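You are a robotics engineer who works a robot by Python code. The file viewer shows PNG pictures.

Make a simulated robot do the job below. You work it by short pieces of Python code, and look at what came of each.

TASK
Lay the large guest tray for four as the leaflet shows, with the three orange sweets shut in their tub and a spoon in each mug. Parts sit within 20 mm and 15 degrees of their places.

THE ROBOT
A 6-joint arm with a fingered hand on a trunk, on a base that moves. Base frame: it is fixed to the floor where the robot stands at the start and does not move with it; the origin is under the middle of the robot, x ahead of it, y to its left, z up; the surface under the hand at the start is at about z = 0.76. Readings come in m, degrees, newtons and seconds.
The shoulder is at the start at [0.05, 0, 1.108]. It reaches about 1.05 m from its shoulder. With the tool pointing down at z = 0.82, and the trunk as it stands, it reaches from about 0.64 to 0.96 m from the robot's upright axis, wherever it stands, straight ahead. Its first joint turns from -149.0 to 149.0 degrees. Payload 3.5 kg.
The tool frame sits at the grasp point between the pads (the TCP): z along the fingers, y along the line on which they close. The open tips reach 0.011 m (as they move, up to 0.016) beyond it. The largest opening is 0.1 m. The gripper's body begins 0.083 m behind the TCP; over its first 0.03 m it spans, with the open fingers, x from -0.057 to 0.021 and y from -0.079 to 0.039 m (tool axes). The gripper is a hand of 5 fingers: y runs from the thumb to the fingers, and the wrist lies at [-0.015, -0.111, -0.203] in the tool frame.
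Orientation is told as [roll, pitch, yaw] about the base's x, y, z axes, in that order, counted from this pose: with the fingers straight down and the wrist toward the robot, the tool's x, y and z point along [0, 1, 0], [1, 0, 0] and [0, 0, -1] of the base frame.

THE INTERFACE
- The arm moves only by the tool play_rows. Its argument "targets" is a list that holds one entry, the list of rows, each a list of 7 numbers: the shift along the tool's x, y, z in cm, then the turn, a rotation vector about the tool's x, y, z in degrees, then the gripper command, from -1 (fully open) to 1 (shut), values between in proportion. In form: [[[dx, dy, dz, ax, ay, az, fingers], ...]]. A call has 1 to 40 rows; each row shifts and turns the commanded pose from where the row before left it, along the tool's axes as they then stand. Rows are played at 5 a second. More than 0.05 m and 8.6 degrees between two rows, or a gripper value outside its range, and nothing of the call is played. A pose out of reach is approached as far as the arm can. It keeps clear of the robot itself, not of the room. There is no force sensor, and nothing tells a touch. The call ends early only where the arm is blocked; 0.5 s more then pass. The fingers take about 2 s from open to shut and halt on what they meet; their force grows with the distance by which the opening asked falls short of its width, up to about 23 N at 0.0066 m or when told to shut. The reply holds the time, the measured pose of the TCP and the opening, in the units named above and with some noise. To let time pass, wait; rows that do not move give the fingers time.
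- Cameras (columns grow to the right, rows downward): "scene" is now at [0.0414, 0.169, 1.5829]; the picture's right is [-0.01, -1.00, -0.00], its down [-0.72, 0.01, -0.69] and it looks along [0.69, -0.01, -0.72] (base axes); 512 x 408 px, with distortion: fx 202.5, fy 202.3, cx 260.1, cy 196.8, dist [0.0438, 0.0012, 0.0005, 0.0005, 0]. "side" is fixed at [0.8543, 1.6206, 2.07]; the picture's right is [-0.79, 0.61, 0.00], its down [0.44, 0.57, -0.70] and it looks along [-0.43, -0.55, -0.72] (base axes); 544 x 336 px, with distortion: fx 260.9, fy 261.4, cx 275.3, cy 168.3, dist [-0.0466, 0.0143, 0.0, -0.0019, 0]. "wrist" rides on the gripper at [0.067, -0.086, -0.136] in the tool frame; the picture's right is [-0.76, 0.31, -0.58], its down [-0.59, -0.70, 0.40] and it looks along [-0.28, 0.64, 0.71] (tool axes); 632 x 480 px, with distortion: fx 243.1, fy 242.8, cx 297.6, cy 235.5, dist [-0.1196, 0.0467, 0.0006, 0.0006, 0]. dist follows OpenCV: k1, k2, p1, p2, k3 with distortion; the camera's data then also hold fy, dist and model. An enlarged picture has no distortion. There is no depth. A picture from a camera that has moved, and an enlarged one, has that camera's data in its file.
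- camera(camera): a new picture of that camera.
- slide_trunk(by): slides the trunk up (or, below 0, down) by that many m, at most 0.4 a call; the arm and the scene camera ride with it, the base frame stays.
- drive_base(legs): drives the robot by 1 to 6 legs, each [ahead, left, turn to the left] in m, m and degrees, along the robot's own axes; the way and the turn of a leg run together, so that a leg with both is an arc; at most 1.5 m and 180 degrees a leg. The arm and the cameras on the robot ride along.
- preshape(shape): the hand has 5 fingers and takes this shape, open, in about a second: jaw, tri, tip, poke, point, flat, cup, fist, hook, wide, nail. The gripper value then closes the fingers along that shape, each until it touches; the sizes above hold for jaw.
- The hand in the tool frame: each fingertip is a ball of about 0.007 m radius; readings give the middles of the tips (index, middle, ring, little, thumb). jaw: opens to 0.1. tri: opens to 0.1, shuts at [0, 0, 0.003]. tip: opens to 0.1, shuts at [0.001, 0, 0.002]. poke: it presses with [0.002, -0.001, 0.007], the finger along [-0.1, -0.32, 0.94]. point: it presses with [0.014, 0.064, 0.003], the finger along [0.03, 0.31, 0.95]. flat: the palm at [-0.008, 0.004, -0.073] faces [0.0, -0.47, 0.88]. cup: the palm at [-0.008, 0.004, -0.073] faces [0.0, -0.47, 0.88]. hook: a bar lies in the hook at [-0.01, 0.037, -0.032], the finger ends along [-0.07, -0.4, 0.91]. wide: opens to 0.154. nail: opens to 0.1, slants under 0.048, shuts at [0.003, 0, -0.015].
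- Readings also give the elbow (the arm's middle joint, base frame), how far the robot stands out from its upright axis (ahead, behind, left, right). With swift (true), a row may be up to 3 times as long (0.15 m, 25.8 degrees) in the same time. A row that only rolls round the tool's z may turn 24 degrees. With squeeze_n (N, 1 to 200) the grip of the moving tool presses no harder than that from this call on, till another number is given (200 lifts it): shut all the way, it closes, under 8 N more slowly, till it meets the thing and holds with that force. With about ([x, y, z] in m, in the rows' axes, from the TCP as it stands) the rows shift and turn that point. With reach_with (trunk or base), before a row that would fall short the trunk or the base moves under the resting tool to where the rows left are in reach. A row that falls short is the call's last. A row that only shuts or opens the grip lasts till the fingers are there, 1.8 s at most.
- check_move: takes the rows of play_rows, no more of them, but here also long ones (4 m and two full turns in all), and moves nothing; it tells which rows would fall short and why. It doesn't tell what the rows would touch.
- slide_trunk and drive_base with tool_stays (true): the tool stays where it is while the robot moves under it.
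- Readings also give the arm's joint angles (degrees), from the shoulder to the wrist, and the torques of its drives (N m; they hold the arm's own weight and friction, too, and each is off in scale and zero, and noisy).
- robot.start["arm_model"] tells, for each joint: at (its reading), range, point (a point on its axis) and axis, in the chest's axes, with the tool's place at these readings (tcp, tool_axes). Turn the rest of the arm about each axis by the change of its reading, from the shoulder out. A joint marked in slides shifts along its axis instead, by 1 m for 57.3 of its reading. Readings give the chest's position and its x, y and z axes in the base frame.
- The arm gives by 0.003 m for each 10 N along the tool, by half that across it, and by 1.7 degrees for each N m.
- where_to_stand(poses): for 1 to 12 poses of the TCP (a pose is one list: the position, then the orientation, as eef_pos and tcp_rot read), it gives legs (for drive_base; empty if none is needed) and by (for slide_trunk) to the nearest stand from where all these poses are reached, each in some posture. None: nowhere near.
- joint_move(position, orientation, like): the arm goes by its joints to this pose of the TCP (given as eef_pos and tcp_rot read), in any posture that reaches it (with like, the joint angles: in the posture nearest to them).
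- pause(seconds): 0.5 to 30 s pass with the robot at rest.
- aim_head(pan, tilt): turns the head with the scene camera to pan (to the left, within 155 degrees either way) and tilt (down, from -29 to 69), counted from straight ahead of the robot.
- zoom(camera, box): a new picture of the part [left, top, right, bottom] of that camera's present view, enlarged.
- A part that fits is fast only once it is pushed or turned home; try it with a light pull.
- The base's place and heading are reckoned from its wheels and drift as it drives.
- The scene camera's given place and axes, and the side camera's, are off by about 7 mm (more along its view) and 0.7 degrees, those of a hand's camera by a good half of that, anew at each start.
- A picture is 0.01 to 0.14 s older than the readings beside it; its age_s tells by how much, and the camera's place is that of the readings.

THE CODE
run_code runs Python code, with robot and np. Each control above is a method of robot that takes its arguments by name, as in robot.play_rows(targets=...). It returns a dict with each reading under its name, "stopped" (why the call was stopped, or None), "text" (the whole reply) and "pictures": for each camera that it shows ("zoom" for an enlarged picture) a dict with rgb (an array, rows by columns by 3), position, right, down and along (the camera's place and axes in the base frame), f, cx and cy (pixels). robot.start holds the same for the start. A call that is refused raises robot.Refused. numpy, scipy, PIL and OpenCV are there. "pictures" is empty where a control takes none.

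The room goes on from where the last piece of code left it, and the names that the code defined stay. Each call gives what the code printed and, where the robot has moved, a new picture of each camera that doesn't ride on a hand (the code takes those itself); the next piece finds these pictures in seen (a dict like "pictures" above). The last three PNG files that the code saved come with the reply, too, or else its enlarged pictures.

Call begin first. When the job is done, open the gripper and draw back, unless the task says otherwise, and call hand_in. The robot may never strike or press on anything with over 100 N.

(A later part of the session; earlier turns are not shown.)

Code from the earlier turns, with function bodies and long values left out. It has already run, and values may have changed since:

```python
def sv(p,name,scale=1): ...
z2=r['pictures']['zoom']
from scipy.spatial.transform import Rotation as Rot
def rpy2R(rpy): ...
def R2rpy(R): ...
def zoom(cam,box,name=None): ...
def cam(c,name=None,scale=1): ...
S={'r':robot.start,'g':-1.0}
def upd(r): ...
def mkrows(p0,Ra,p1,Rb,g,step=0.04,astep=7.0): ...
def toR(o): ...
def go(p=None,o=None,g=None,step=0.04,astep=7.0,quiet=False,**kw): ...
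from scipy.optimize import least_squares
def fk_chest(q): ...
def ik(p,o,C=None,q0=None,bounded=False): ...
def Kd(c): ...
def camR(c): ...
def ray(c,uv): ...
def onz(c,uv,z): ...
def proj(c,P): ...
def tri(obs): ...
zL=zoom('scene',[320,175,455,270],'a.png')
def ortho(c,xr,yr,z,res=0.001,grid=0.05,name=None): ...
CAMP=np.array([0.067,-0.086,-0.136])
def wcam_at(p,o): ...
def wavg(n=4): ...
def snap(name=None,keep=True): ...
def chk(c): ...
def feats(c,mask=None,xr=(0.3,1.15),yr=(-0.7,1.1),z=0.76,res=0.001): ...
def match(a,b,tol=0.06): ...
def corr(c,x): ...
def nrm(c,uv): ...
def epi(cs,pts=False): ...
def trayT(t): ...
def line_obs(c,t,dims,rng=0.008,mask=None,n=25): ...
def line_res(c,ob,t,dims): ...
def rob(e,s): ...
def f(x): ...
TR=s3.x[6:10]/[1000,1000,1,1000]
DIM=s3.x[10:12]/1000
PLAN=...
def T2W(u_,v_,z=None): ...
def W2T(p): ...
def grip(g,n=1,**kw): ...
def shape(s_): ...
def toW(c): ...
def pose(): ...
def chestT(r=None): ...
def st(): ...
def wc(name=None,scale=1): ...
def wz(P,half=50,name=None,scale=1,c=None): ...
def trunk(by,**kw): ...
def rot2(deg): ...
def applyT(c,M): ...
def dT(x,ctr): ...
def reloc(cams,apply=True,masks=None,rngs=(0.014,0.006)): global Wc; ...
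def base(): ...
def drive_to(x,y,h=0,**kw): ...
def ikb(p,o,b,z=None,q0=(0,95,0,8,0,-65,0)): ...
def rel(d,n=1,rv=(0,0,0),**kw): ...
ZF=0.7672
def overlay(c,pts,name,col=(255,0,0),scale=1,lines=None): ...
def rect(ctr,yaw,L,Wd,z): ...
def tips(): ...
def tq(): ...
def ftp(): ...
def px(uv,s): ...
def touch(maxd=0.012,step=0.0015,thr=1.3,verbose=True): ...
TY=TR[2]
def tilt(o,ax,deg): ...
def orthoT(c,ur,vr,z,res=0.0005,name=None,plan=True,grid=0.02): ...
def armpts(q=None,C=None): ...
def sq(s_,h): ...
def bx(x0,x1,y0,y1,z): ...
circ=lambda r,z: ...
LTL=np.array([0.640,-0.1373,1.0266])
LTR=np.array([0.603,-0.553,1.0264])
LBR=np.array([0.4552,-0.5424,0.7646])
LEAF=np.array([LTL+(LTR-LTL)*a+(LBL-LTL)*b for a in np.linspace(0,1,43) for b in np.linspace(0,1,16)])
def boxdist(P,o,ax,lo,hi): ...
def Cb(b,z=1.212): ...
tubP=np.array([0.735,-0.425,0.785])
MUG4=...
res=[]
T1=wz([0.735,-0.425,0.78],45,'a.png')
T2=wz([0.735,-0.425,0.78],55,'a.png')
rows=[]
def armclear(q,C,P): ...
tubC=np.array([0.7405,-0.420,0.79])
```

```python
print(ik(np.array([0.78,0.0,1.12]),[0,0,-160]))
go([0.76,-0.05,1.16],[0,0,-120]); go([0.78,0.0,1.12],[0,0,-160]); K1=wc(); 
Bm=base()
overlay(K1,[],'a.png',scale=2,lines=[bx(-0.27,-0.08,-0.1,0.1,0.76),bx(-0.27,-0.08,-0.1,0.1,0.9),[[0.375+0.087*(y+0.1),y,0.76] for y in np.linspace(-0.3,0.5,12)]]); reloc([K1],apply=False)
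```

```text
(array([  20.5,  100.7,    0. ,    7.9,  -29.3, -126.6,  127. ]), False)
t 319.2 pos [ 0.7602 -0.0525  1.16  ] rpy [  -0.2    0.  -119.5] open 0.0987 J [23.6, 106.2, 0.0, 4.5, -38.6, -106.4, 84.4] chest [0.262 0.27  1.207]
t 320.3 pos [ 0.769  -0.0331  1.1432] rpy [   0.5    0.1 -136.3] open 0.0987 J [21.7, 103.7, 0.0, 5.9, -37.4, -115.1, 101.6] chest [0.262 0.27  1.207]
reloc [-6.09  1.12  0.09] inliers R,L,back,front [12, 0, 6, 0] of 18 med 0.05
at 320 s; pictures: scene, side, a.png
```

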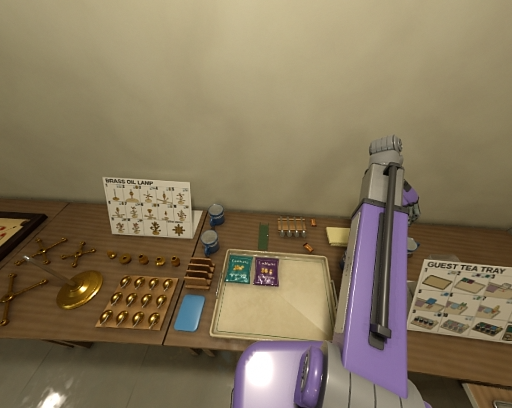

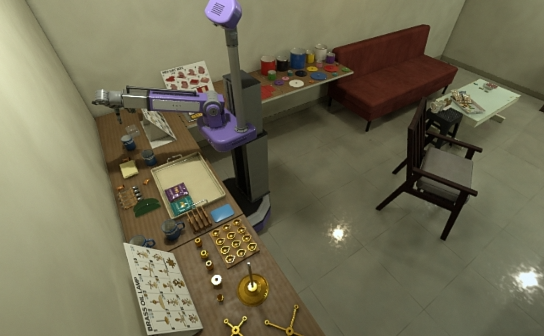

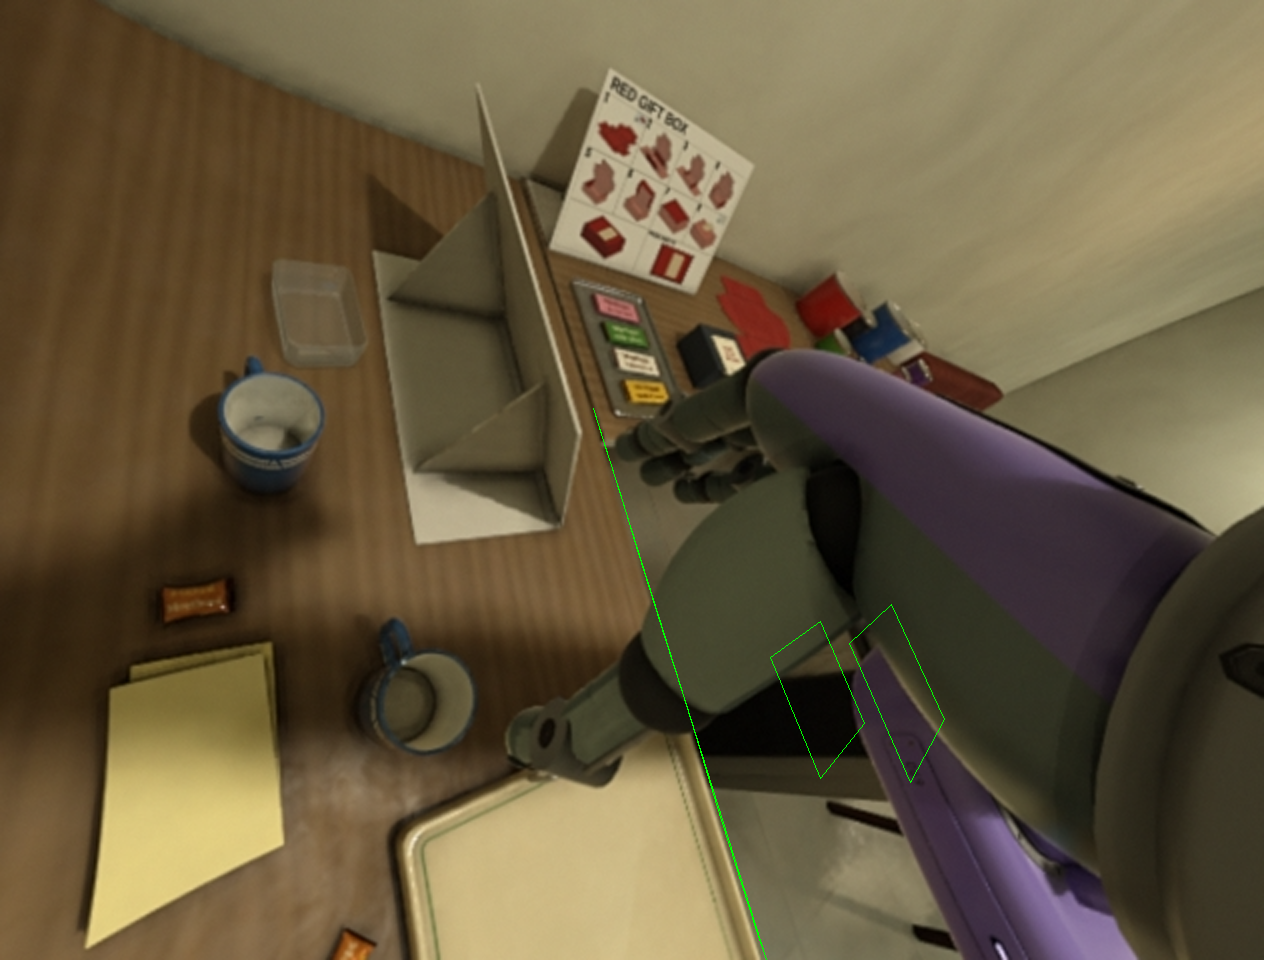

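```python
reloc([K1])
XS=np.zeros(6)
tt=TR.copy(); tt[:2]+=[-0.008,0.012]
ob=line_obs(z2,tt,DIM,rng=0.014,n=30); print(len(ob))
pts=[(LTL,[53,65]),(LTR,[487,91]),(LBR,[405,359])]
gb=[(np.array([0.5877,0.0889,0.7715]),[369,254]),(np.array([0.6306,-0.0158,0.7715]),[420,236]),(np.array([0.5132,-0.0636,0.7715]),[458,292]),(np.array([0.47,0.0411,0.7715]),[403,316]),(np.array([1.014,0.5815,0.7715]),[151,103]),(np.array([1.0055,0.467,0.7715]),[198,105]),(np.array([0.8765,0.475,0.7715]),[186,143]),(np.array([0.885,0.59,0.7715]),[136,139])]
def f(x):
    a=corr(z2,x); b=corr(zL,x)
    return np.r_[line_res(a,ob,TR,DIM)/1.5,np.concatenate([(proj(b,P)-uv)/1.5 for P,uv in pts]),np.concatenate([(proj(a,P)-uv)/1.0 for P,uv in gb]),x/[7,7,10,.7,.7,.7]]
s_=least_squares(f,np.zeros(6),loss='soft_l1'); XS=s_.x; print(XS,np.abs(s_.fun[:len(ob)]).mean(),s_.fun[len(ob):].round(1))
def sz_(P,half=45,name=None,scale=1):
    c=toW(corr(cam('scene'),XS)); u=proj(c,P); hw=half*1.255
    cx=np.clip(u[0],hw,512-hw); cy=np.clip(u[1],half,408-half)
    z=toW(corr(zoom('scene',[cx-hw,cy-half,cx+hw,cy+half]),XS))
    if name: sv(z,name,scale)
    return z
TC=np.array([TR[0],TR[1],ZF])
c=sz_(TC,60,'a.png'); reloc([c],apply=False)
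```

```text
reloc [-6.09  1.12  0.09] inliers R,L,back,front [12, 0, 6, 0] of 18 med 0.05
NOT APPLIED
120
[ 2.7683 -5.9223  4.3154  0.382   0.2817 -0.5179] 0.11969545574333589 [ 2.  -0.1 -0.   0.8 -0.1 -0.7 -1.4  0.1  1.8 -1.2 -0.2 -1.5 -3.1 -2.3  0.1 -0.5  0.7 -0.  -0.8  0.  -2.3  1.2  0.4 -0.8  0.4  0.5  0.4 -0.7]
reloc [-4.9   1.88 -0.02] inliers R,L,back,front [27, 23, 20, 36] of 106 med 0.07
at 320 s; pictures: a.png
```

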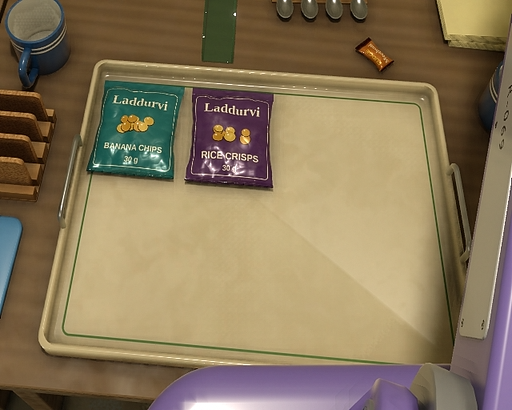

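```python
reloc([c])
go([0.62,-0.27,1.17],[0,0,-110])
drive_to(0.42,0.265,-4); st()
def reloc_scene(name=None):
    c=sz_(TC+np.array([0.05,0,0]),70,name); return reloc([c])
reloc_scene('b.png'); print(base()[:2,3])
sd=zoom('side',[170,110,280,235]); Bm=base()
overlay(sd,[],'a.png',scale=2,lines=[bx(-0.27,-0.08,-0.11,0.11,0.76),[[0.375+0.087*(y+0.1),y,0.76] for y in np.linspace(-0.3,0.7,12)]]);
```

```text
reloc [-4.9   1.88 -0.02] inliers R,L,back,front [27, 23, 20, 36] of 106 med 0.07
t 322.9 pos [ 0.6191 -0.2675  1.1672] rpy [   0.     0.1 -109.9] open 0.0987 J [51.5, 106.7, 0.0, 5.1, -30.9, -85.7, 54.7] chest [0.257 0.271 1.208]
base [0.42  0.268] [0.4231, 0.2679, -4.3]
t 324.9 pos [ 0.7493 -0.2962  1.1682] rpy [   0.     0.  -113.9] open 0.0987 J [51.5, 106.7, 0.0, 5.1, -30.9, -85.7, 54.7] chest [0.425 0.266 1.208]
reloc [-2.8  -0.92  0.03] inliers R,L,back,front [14, 24, 31, 0] of 69 med 0.06
[0.4171 0.2667]
at 325 s; pictures: scene, side, b.png, a.png
```

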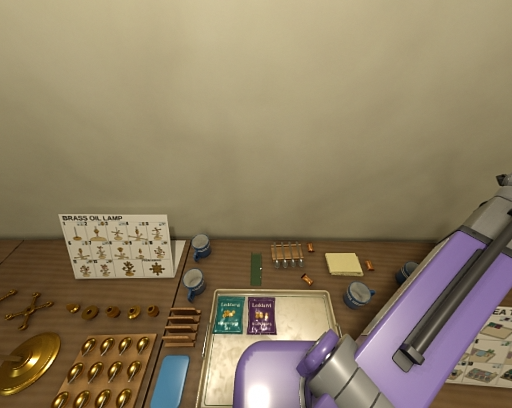

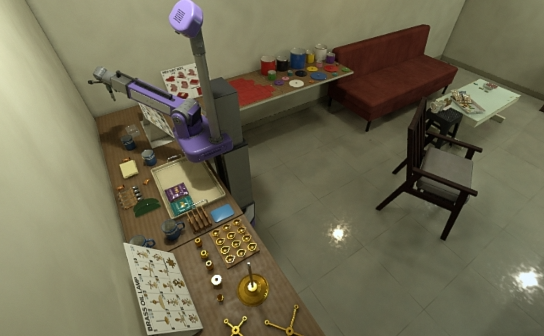

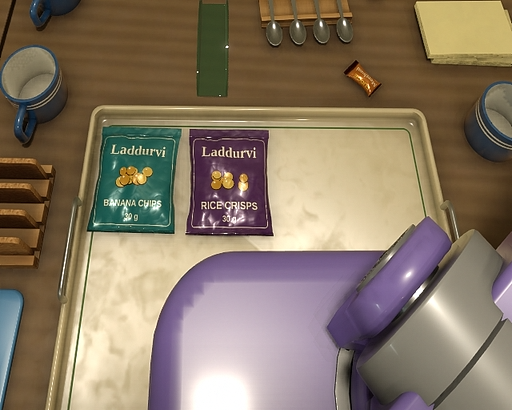

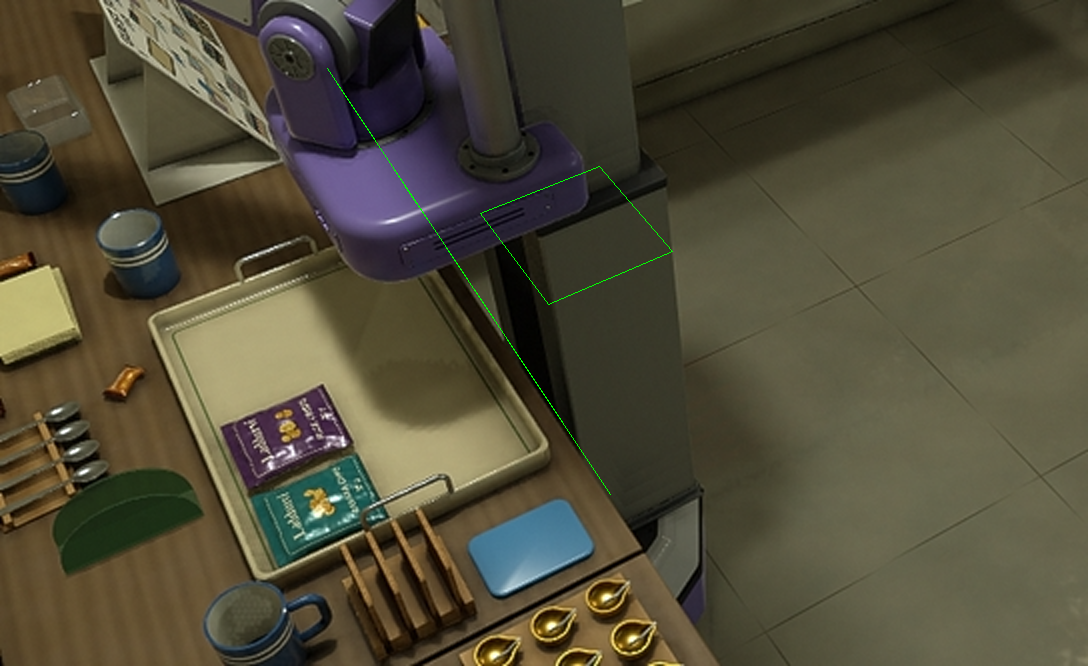

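```python
drive_to(0.447,0.28,-4); reloc_scene(); print(base()[:2,3])
Rg=tilt(tilt([0,0,180.7],'y',15),'x',-5); Gt=tubC+np.array([0,-0.015,0])
q0=[55,72,0,15,-35,-85,135]
for z_ in(1.12,1.05,0.95,0.88,0.83,0.79):
    q,ok=ik(np.array([Gt[0]+(0.02 if z_>0.9 else 0),Gt[1],z_]),Rg,q0=q0); print(z_,q,ok,armclear(q,chestT(),LEAF),armclear(q,chestT(),MUG4))
def simpath(way,obst,n=6):
    p,R=pose(); q=np.array(S['r']['joint angles']); allok=True; mn={k:9 for k in obst}
    for p1,o in way:
        p1=np.array(p1,float); R1=toR(o); rv=Rot.from_matrix(R.T@R1).as_rotvec()
        for t in np.linspace(0,1,n+1)[1:]:
            q,ok=ik(p+(p1-p)*t,R@Rot.from_rotvec(rv*t).as_matrix(),q0=q)
            if not ok: print('  not ok',(p+(p1-p)*t).round(3),q)
            allok&=bool(ok)
            for k in obst: mn[k]=min(mn[k],armclear(q,chestT(),obst[k]).min())
        p,R=p1,R1
    print('path ok',allok,'end q',q,{k:float(v) for k,v in mn.items()}); return allok
WALL=np.array([[1.062-0.087*(0.5-y),y,z] for y in np.arange(-0.7,1.0,0.03) for z in np.arange(0.76,1.45,0.03)])
OBS=dict(leaf=LEAF,mug=MUG4,wall=WALL)
simpath([([0.77,-0.43,1.10],Rg),([0.76,Gt[1],0.90],Rg),([Gt[0],Gt[1],0.85],Rg),(Gt,Rg)],OBS)
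```

```text
base [0.452 0.276] [0.4577, 0.2774, -4.6]
reloc [-0.4   0.02 -0.01] inliers R,L,back,front [11, 22, 31, 0] of 69 med 0.04
[0.4512 0.2764]
1.12 [  54.7   97.1    0.    15.9  -44.3 -105.1  117.1] True [0.19  0.197 0.104 0.243 0.315] [0.409 0.384 0.259 0.347 0.42 ]
1.05 [  54.7   91.8    0.    15.6  -43.5 -101.2  120.9] True [0.162 0.161 0.074 0.199 0.272] [0.382 0.334 0.194 0.279 0.357]
0.95 [ 54.7  84.2   0.   15.8 -42.7 -95.7 126.2] True [0.128 0.108 0.08  0.161 0.23 ] [0.35  0.248 0.11  0.185 0.267]
0.88 [ 56.1  78.9   0.   15.8 -42.7 -90.8 128.8] True [0.112 0.068 0.078 0.14  0.202] [0.333 0.183 0.084 0.122 0.205]
0.83 [ 56.1  75.2   0.   16.4 -42.8 -88.1 131.3] True [0.109 0.048 0.102 0.155 0.208] [0.324 0.137 0.06  0.075 0.166]
0.79 [ 56.1  72.4   0.   17.1 -42.9 -86.  133.3] True [0.111 0.041 0.123 0.175 0.221] [0.319 0.101 0.03  0.042 0.142]
path ok True end q [ 56.1  72.4   0.   17.1 -42.9 -86.  133.3] {'leaf': 0.041, 'mug': 0.03, 'wall': 0.031}
at 326 s; pictures: scene, side, 364_zoom.png
```

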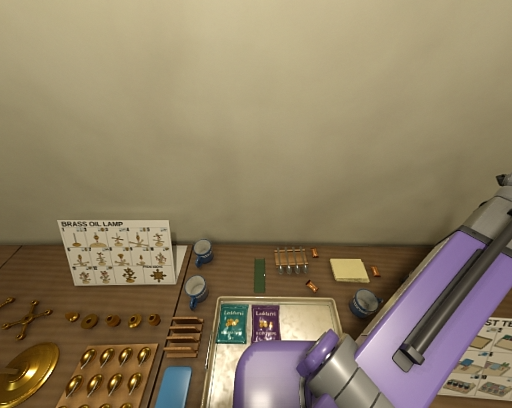

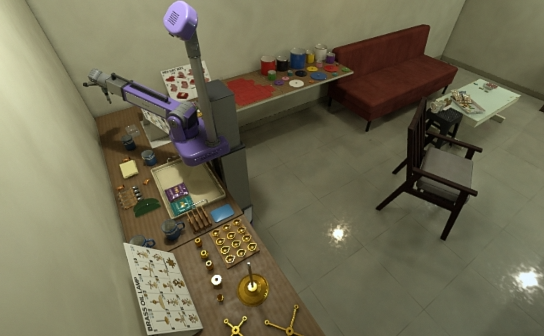

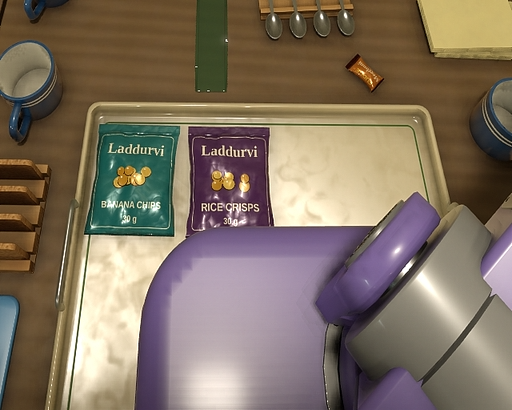

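```python
go([0.76,-0.43,1.10],Rg,step=0.03,astep=5); go([0.752,Gt[1],0.90],Rg,step=0.025); tq(); go([Gt[0],Gt[1],0.85],Rg,step=0.02); tq()
c=wc(); overlay(c,[],'a.png',scale=1.5,lines=[rect(tubC,90.7,0.118,0.083,0.805)]); print(tips())
zoom('side',[100,70,190,170],'b.png');
```

```text
t 330.0 pos [ 0.76   -0.4296  1.0997] rpy [ 14.9  -4.7 179.7] open 0.0987 J [54.6, 95.7, 0.0, 15.4, -44.0, -104.0, 118.0] chest [0.452 0.278 1.208]
t 332.1 pos [ 0.7502 -0.4362  0.9009] rpy [ 15.2  -5.  179.3] open 0.0987 J [55.4, 80.5, 0.0, 15.9, -42.8, -92.5, 128.3] chest [0.452 0.278 1.208]
tq [0.19, 14.99, 0.35, -5.66, -0.91, -0.23, -0.1]
t 333.1 pos [ 0.7406 -0.4374  0.8499] rpy [ 15.2  -5.  179.3] open 0.0987 J [56.0, 76.6, 0.0, 16.2, -42.9, -89.2, 130.5] chest [0.452 0.278 1.208]
tq [0.16, 15.13, 0.15, -8.3, -0.94, -0.34, -0.16]
[[ 0.6854 -0.4425  0.8565]
 [ 0.6831 -0.4274  0.8489]
 [ 0.6829 -0.4096  0.8475]
 [ 0.688  -0.39    0.8639]
 [ 0.7983 -0.4391  0.8427]]
at 333 s; pictures: scene, side, a.png, b.png
```

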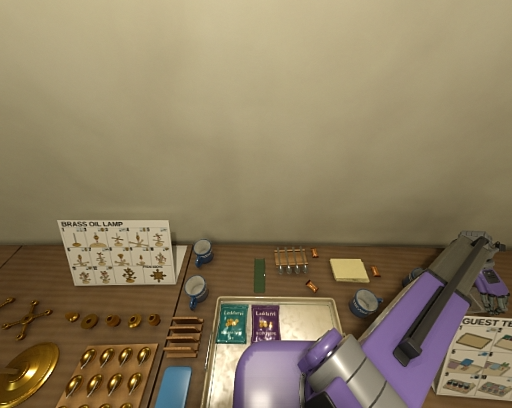

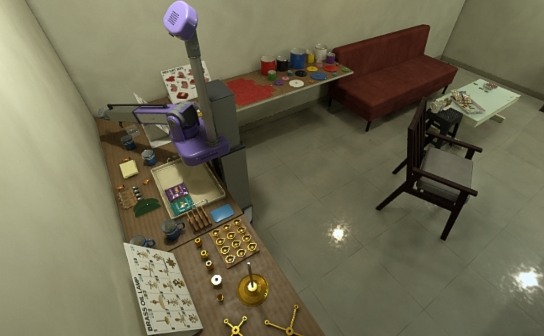

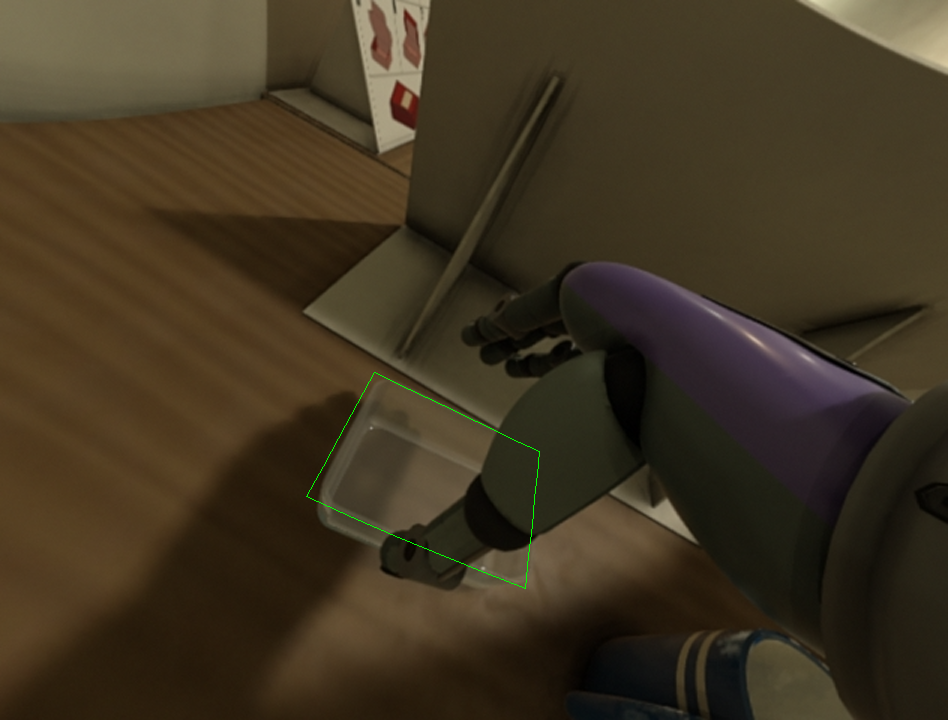

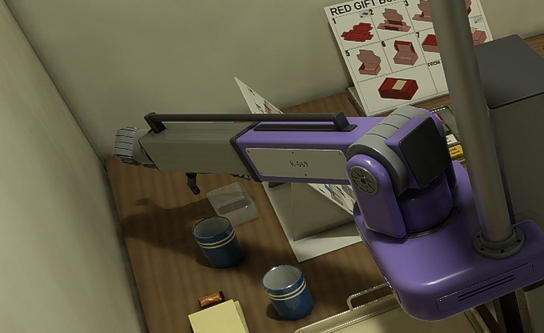

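```python
go([Gt[0],Gt[1],0.82],Rg,step=0.01); tq()
go([Gt[0],Gt[1],0.803],Rg,step=0.008); tq()
go([Gt[0],Gt[1],0.787],Rg,step=0.008); tq()
wc('a.png',1.5); zoom('scene',[370,270,490,380],'c.png')
grip(1,1,squeeze_n=8); ftp(); grip(1,6); ftp(); tq()
rel([0,0,0.01],2); ftp(); upd(robot.pause(seconds=3)); ftp()
wc('b.png',1.5);
```

```text
t 334.2 pos [ 0.7405 -0.4334  0.8196] rpy [ 15.1  -5.  179.3] open 0.0987 J [55.9, 74.4, 0.0, 16.5, -42.9, -87.7, 132.1] chest [0.452 0.279 1.208]
tq [-0.09, 14.72, 0.32, -9.05, -0.95, -0.34, -0.07]
t 335.3 pos [ 0.7397 -0.435   0.8025] rpy [ 15.2  -4.4 179.3] open 0.0987 J [56.1, 73.3, 0.0, 16.7, -42.6, -86.5, 132.7] chest [0.452 0.279 1.208]
tq [-0.67, 14.36, 0.38, -10.44, -0.92, -0.29, -0.05]
t 336.1 pos [ 0.7424 -0.4349  0.7866] rpy [ 15.1  -5.1 179.3] open 0.0987 J [55.9, 72.1, 0.0, 17.1, -43.0, -86.1, 133.6] chest [0.452 0.279 1.208]
tq [-0.08, 14.51, 0.34, -11.17, -0.9, -0.32, -0.08]
open 0.0877 [[6, 56, 0], [-10, 43, 4], [-27, 44, 1], [-42, 53, -20], [0, -53, 3]]
open 0.0833 [[6, 52, 2], [-10, 43, 4], [-27, 43, 0], [-42, 53, -20], [1, -50, 3]]
tq [-0.13, 14.68, 0.33, -10.43, -0.91, -0.41, -0.09]
open 0.0834 [[6, 52, 2], [-10, 43, 4], [-28, 44, 0], [-42, 53, -20], [0, -50, 4]]
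open 0.0851 [[6, 52, 2], [-10, 43, 4], [-27, 44, 1], [-42, 53, -20], [0, -50, 4]]
at 343 s; pictures: scene, side, a.png, c.png, b.png
```

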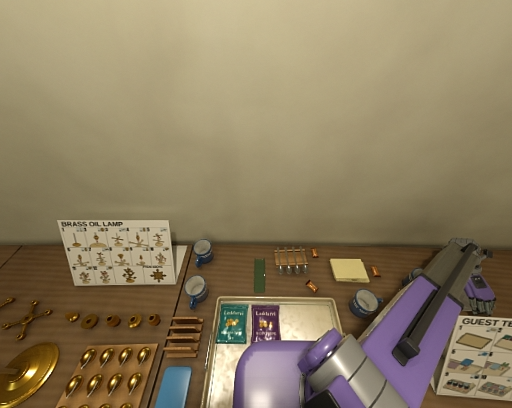

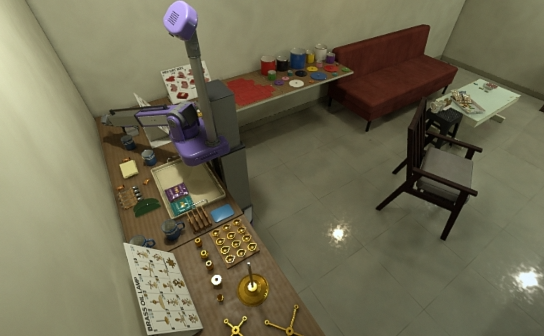

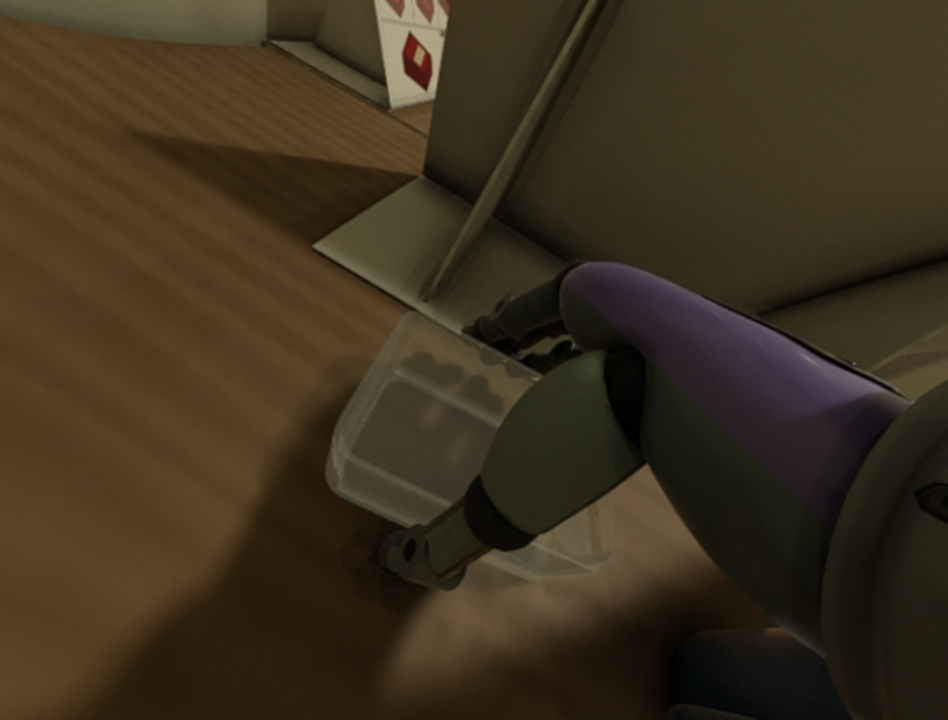

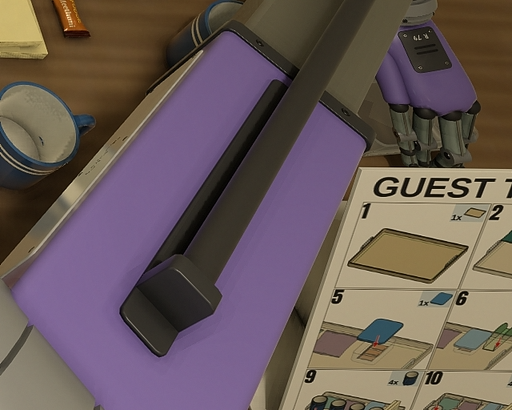

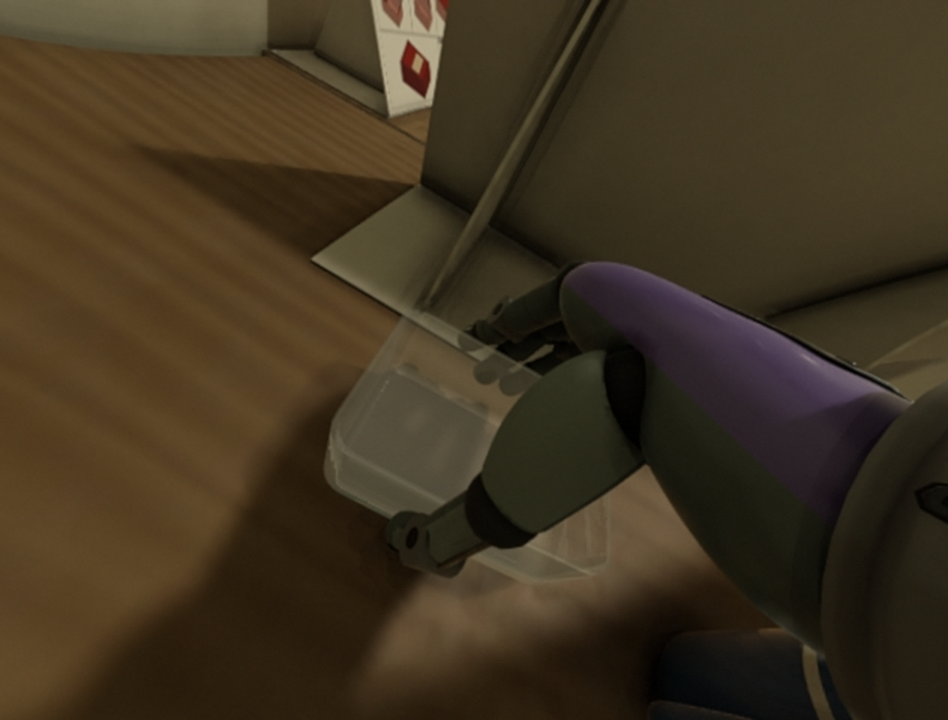

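```python
upd(robot.pause(seconds=3)); ftp()
def hold(yaw): return tilt(tilt([0,0,yaw],'y',15),'x',-5)
way=[([0.75,Gt[1],0.91],Rg),([0.80,-0.30,0.92],hold(-150)),([0.85,-0.17,0.92],hold(-125))]
if simpath(way,OBS):
    for p_,o_ in way: go(p_,o_,step=0.02,astep=4); ftp()
wc('a.png',1.5)
print(ik(pose()[0],pose()[1],Cb((0.14,0.25,0),1.208)))
```

```text
open 0.0843 [[6, 52, 2], [-10, 43, 4], [-27, 44, 1], [-42, 53, -20], [0, -50, 4]]
path ok True end q [ 35.   77.4   0.    0.6 -45.3 -66.9 106.1] {'leaf': 0.046, 'mug': 0.043, 'wall': 0.046}
t 347.2 pos [ 0.7504 -0.4333  0.9094] rpy [ 15.   -5.1 179.3] open 0.0853 J [55.4, 81.2, 0.0, 15.7, -42.7, -93.1, 127.8] chest [0.452 0.278 1.208]
open 0.0853 [[6, 52, 2], [-10, 43, 4], [-28, 44, 1], [-42, 53, -20], [1, -50, 4]]
t 349.4 pos [ 0.7984 -0.2991  0.9213] rpy [  14.9   -4.5 -151.1] open 0.0836 J [46.2, 80.1, 0.0, 6.8, -44.6, -78.2, 113.9] chest [0.452 0.279 1.208]
open 0.0836 [[6, 52, 2], [-10, 43, 4], [-27, 43, 0], [-42, 53, -20], [1, -50, 3]]
t 351.9 pos [ 0.8505 -0.173   0.9186] rpy [  15.    -4.8 -126.2] open 0.0841 J [35.3, 77.5, 0.0, 0.6, -45.1, -66.8, 105.8] chest [0.452 0.279 1.209]
open 0.0841 [[6, 53, 1], [-10, 43, 4], [-27, 43, 0], [-42, 53, -20], [1, -50, 3]]
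(array([ 22.4,  81.7,   0. ,  15.2, -44.6, -81.6, 115.1]), np.True_)
at 352 s; pictures: scene, side, a.png
```

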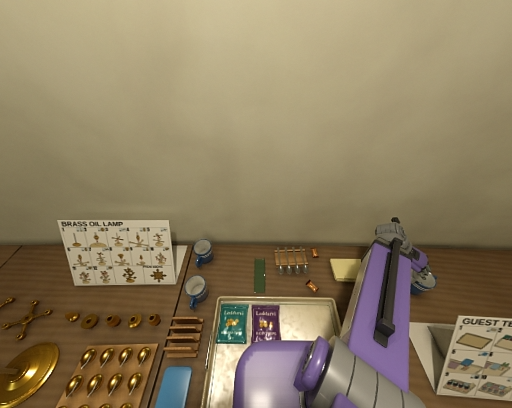

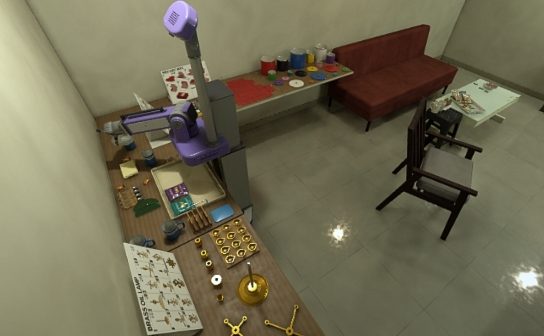

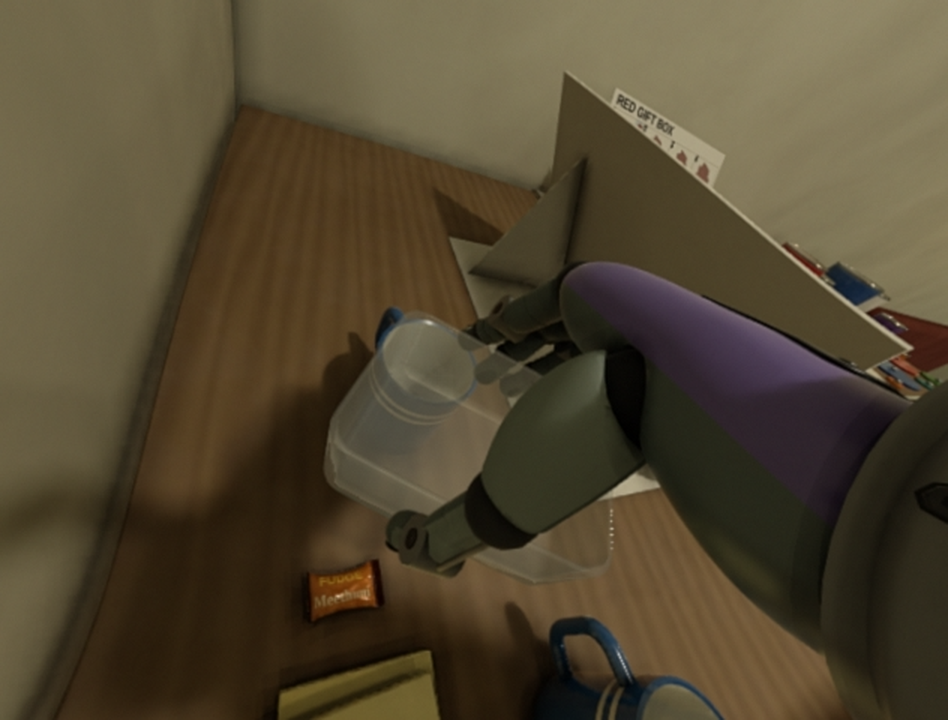

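```python
drive_to(0.13,0.25,-4,tool_stays=True); st(); ftp()
reloc_scene('b.png')
Rp=hold(TY-90); tp=T2W(PLAN['tub'][0],PLAN['tub'][1]+0.015,0.84)
way=[([0.82,0.05,0.92],hold(-105)),([tp[0]+0.02,tp[1]-0.03,0.91],Rp),(tp,Rp)]
if simpath(way,OBS):
    for p_,o_ in way: go(p_,o_,step=0.025,astep=4); ftp()
c=wc(); reloc([c],apply=False)
overlay(c,[],'a.png',scale=1.5,lines=[rect(T2W(*PLAN['tub']),TY,0.118,0.083,0.84+0.018),rect(T2W(*PLAN['tub']),TY,0.108,0.073,0.84-0.027)]);
```

```text
base [0.122 0.255] [0.1289, 0.257, -4.3]
t 358.9 pos [ 0.845  -0.1707  0.9187] rpy [  15.4   -4.6 -126.2] open 0.083 J [17.7, 81.9, 0.0, 15.5, -44.5, -81.9, 115.6] chest [0.125 0.253 1.209]
open 0.083 [[6, 53, 1], [-10, 43, 4], [-28, 43, 0], [-42, 53, -20], [1, -50, 3]]
reloc [3.79 0.81 0.13] inliers R,L,back,front [40, 23, 20, 40] of 124 med 0.04
path ok True end q [-21.3  69.5   0.    3.1 -44.7 -79.6 130.6] {'leaf': 0.105, 'mug': 0.069, 'wall': 0.066}
t 361.6 pos [0.82   0.0514 0.921 ] rpy [  15.    -4.7 -106.5] open 0.0843 J [1.3, 80.4, 0.0, 8.2, -44.7, -78.8, 114.1] chest [0.13  0.253 1.208]
open 0.0843 [[7, 53, 1], [-10, 43, 4], [-27, 44, 1], [-42, 53, -20], [1, -50, 3]]
t 364.0 pos [0.7305 0.2319 0.91  ] rpy [ 15.3  -5.  -96.2] open 0.0843 J [-17.3, 77.2, 0.0, 2.5, -44.9, -82.2, 122.4] chest [0.129 0.253 1.208]
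open 0.0843 [[7, 53, 1], [-10, 43, 4], [-27, 44, 1], [-42, 53, -20], [1, -50, 3]]
t 365.2 pos [0.7083 0.2651 0.8392] rpy [ 14.8  -4.8 -96.2] open 0.0847 J [-21.4, 69.7, 0.0, 3.0, -44.5, -79.7, 130.2] chest [0.129 0.253 1.208]
open 0.0847 [[6, 54, 1], [-10, 43, 4], [-27, 44, 1], [-42, 53, -20], [0, -48, 3]]
reloc [ 2.01 -2.61 -0.1 ] inliers R,L,back,front [6, 0, 22, 2] of 30 med 0.02
at 365 s; pictures: scene, side, b.png, a.png
```

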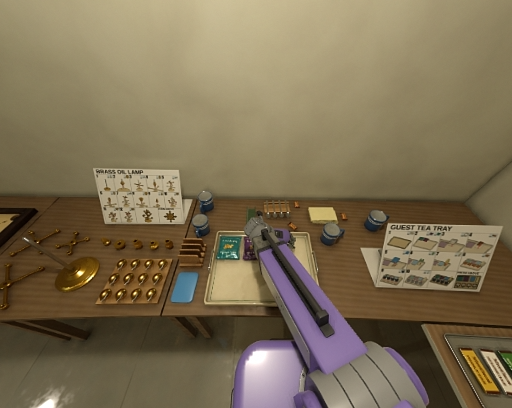

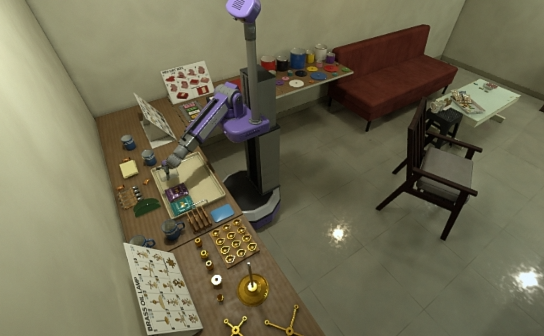

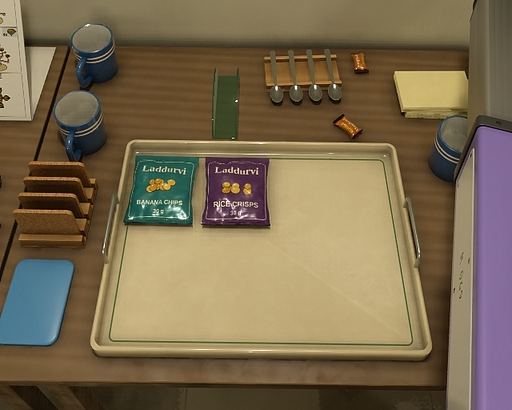

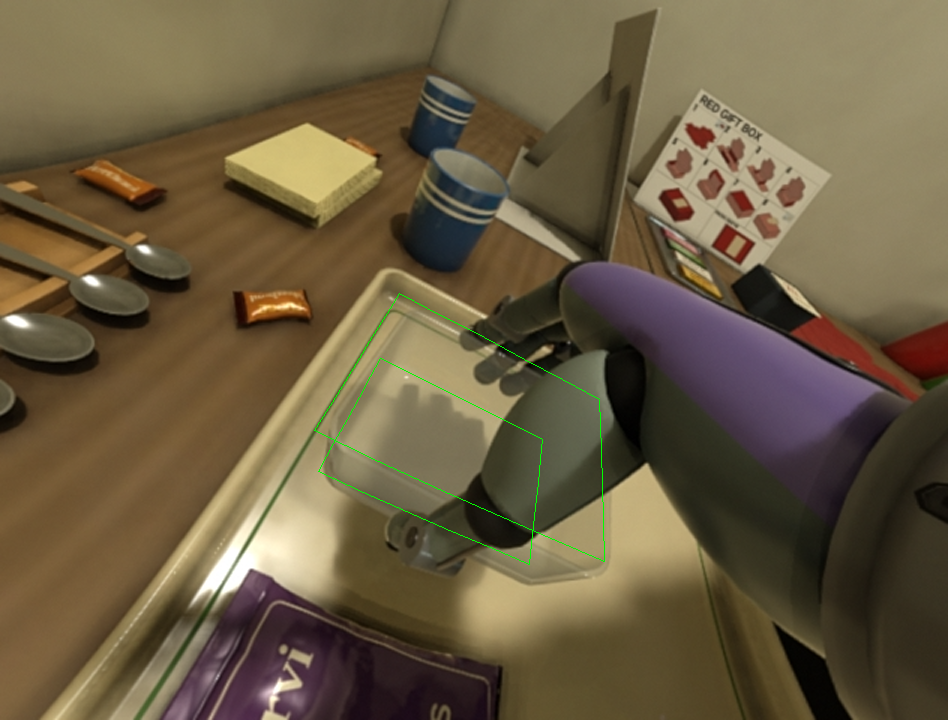

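```python
tp=T2W(PLAN['tub'][0]+0.002,PLAN['tub'][1]+0.015,0.80)
go(tp,Rp,step=0.01); tq()
touch(0.010,step=0.002,thr=0.8); ftp()
grip(-0.92,2); ftp()
rel([0,0,0.04],5); rel([0,0,0.06],2)
go([0.76,0.27,0.93],[0,5,-20],astep=8)
c=wc('a.png'); reloc([c],apply=False); orthoT(c,[-0.05,0.25],[-0.02,0.19],0.812,0.0004,'b.png');
```

```text
t 366.6 pos [0.7093 0.2616 0.802 ] rpy [ 15.1  -4.8 -96.5] open 0.0838 J [-21.1, 65.8, 0.0, 3.9, -45.3, -76.9, 133.4] chest [0.129 0.253 1.208]
tq [0.48, 9.91, 0.34, -14.17, -0.91, -0.43, -0.1]
  cmd 0.8000 meas 0.7986 dtq -0.27 tq6 -0.32
  cmd 0.7980 meas 0.7970 dtq -0.01 tq6 -0.31
  cmd 0.7960 meas 0.7956 dtq -0.41 tq6 -0.29
  cmd 0.7940 meas 0.7935 dtq -0.01 tq6 -0.21
  cmd 0.7920 meas 0.7929 dtq -1.89 tq6 -0.04
open 0.0828 [[6, 54, 1], [-10, 43, 4], [-28, 44, 0], [-42, 53, -20], [0, -50, 3]]
open 0.0981 [[6, 54, 0], [-11, 56, 4], [-28, 54, 1], [-44, 53, -20], [-1, -55, 3]]
t 376.1 pos [0.7604 0.2697 0.9317] rpy [  0.2   4.8 -20. ] open 0.097 J [-8.5, 82.5, 0.0, 0.8, -15.7, -53.7, 30.8] chest [0.129 0.253 1.208]
reloc [ 0.35  0.22 -0.04] inliers R,L,back,front [11, 0, 22, 0] of 33 med 0.02
at 376 s; pictures: scene, side, a.png, b.png
```

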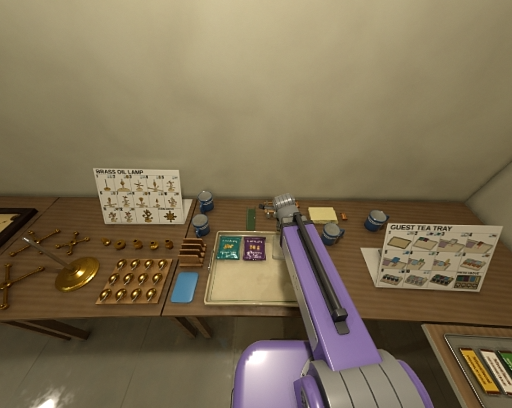

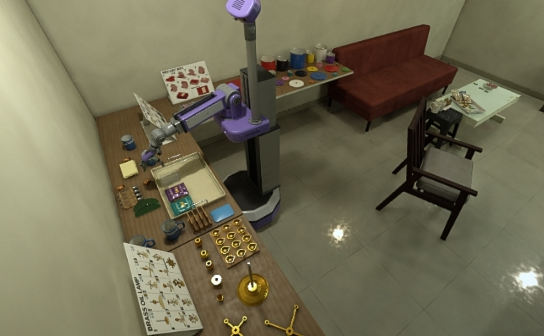

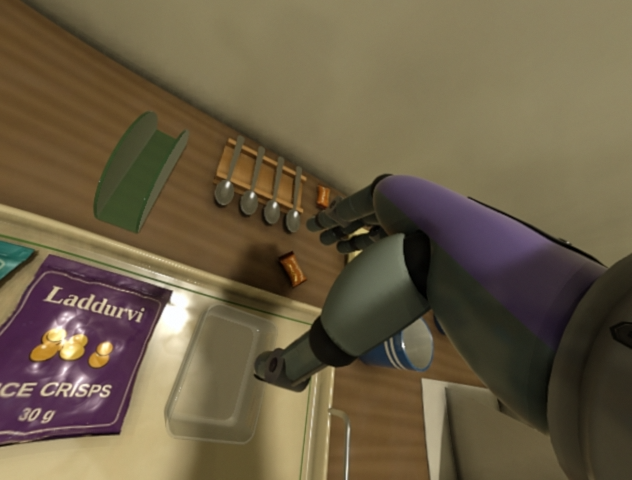

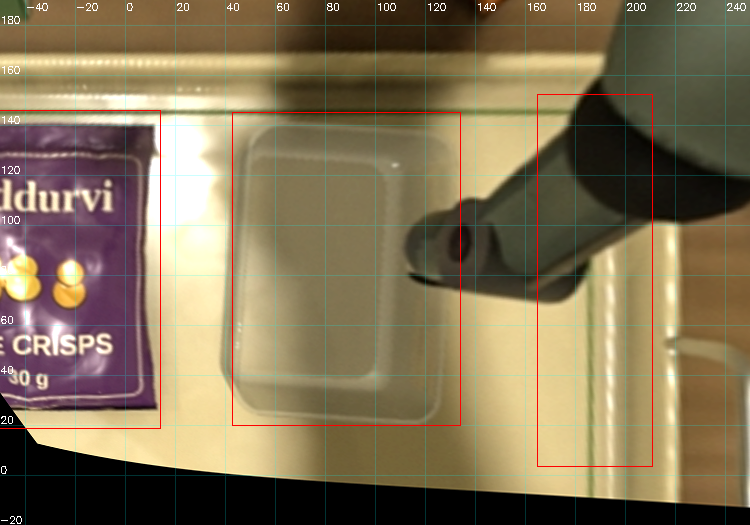

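```python
go([0.84,0.16,0.88],[0,0,0]); V1=wc('a.png'); V1z=wz([0.83,0.175,0.765],30)
go([0.82,0.24,0.87],[0,0,-50]); V2=wc(); V2z=wz([0.83,0.175,0.765],30)
sv(np.hstack([V1z['rgb'],V2z['rgb']]),'b.png')
sv(np.hstack([ortho(cc,[0.79,0.87],[0.135,0.215],0.766,res=0.00016,grid=0.01) for cc in (V1z,V2z)]),'c.png')
```

```text
t 377.2 pos [0.8403 0.1615 0.8792] rpy [-0.3  0.1  0.2] open 0.097 J [6.6, 77.5, 0.0, 5.3, 9.5, -41.3, -16.0] chest [0.13  0.252 1.208]
t 379.2 pos [0.8191 0.2383 0.8705] rpy [  0.3  -0.3 -50.5] open 0.097 J [-10.7, 76.5, 0.0, 5.5, -36.0, -59.4, 71.3] chest [0.129 0.252 1.207]
at 379 s; pictures: scene, side, a.png, b.png, c.png
```

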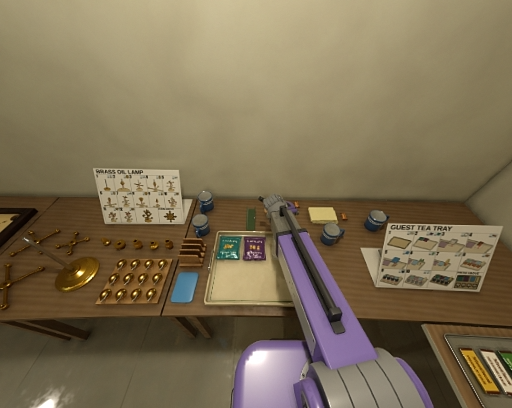

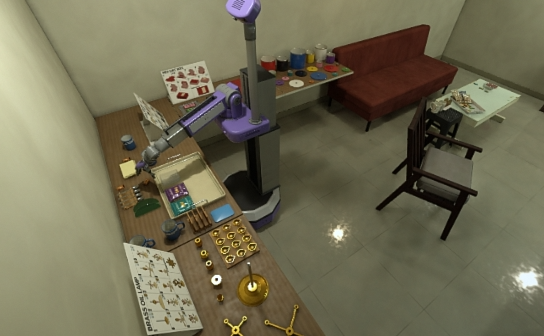

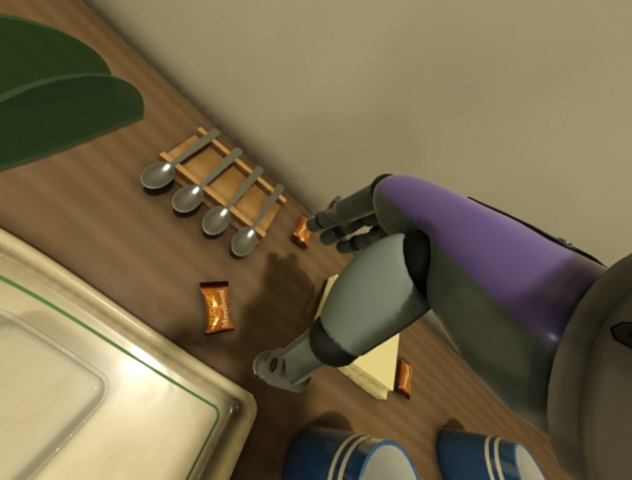

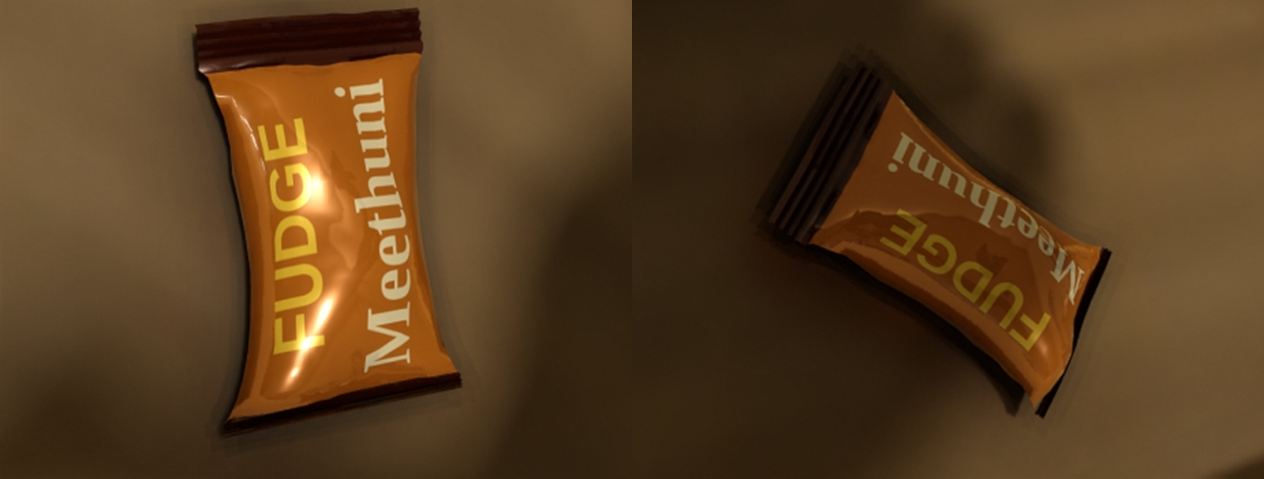

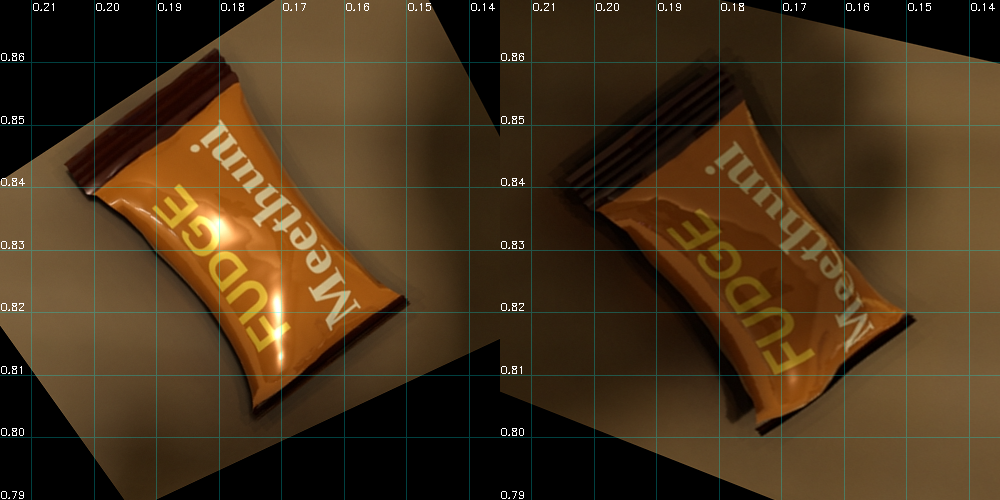

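```python
def pick_sweet(P,yaw):
    go([P[0],P[1],0.83],[0,0,yaw]); go([P[0],P[1],0.785],[0,0,yaw],step=0.015); tq()
    go([P[0],P[1],0.7692],[0,0,yaw],step=0.006); tq(); print(tips()[[0,4]])
    grip(1,1,squeeze_n=5); ftp(); grip(1,6); ftp(); tq()
    wz([P[0],P[1],0.767],60,'a.png')
    rel([0,0,0.008],2); ftp()
    for i in range(2): upd(robot.pause(seconds=3)); ftp()
    wz([P[0],P[1],0.775],60,'b.png')
shape('tip'); grip(0.2,1,squeeze_n=200); ftp()
pick_sweet([0.831,0.177],-52.7)
```

```text
open 0.0323 [[0, 21, 4], [-9, -11, -33], [-24, -18, -42], [-33, -16, -50], [1, -24, 2]]
t 383.2 pos [0.8313 0.177  0.8304] rpy [ -0.1   0.4 -52.9] open 0.0322 J [-4.7, 73.2, 0.0, 6.9, -35.9, -55.2, 69.7] chest [0.129 0.252 1.207]
t 384.6 pos [0.8306 0.1781 0.7836] rpy [  0.   -0.1 -52.5] open 0.0322 J [-4.8, 68.9, 0.0, 7.6, -38.1, -51.3, 73.0] chest [0.129 0.252 1.207]
tq [0.21, 12.36, 0.3, -12.76, -0.61, 0.45, -0.07]
t 385.8 pos [0.8303 0.1773 0.7721] rpy [  0.    0.1 -53. ] open 0.0334 J [-4.7, 67.9, 0.0, 7.9, -38.4, -50.8, 73.9] chest [0.128 0.252 1.207]
tq [0.38, 9.8, 0.37, -9.92, -0.3, 0.18, -0.19]
[[0.8459 0.1557 0.7677]
 [0.8133 0.2002 0.7696]]
open 0.025 [[1, 13, 3], [-9, -13, -38], [-23, -17, -45], [-32, -17, -54], [0, -19, 2]]
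open 0.0155 [[1, 13, 3], [-8, -15, -47], [-23, -20, -54], [-31, -18, -60], [0, -18, 3]]
tq [0.68, 9.49, 0.21, -8.7, -0.49, 0.31, -0.11]
open 0.0206 [[2, 8, 1], [-8, -15, -47], [-23, -20, -54], [-32, -17, -61], [0, -14, 2]]
open 0.0068 [[2, 9, 2], [-8, -15, -47], [-23, -20, -54], [-32, -17, -61], [0, -12, 2]]
open 0.0068 [[2, 9, 2], [-8, -15, -47], [-23, -20, -54], [-32, -17, -61], [0, -12, 2]]
at 396 s; pictures: scene, side, a.png, b.png
```

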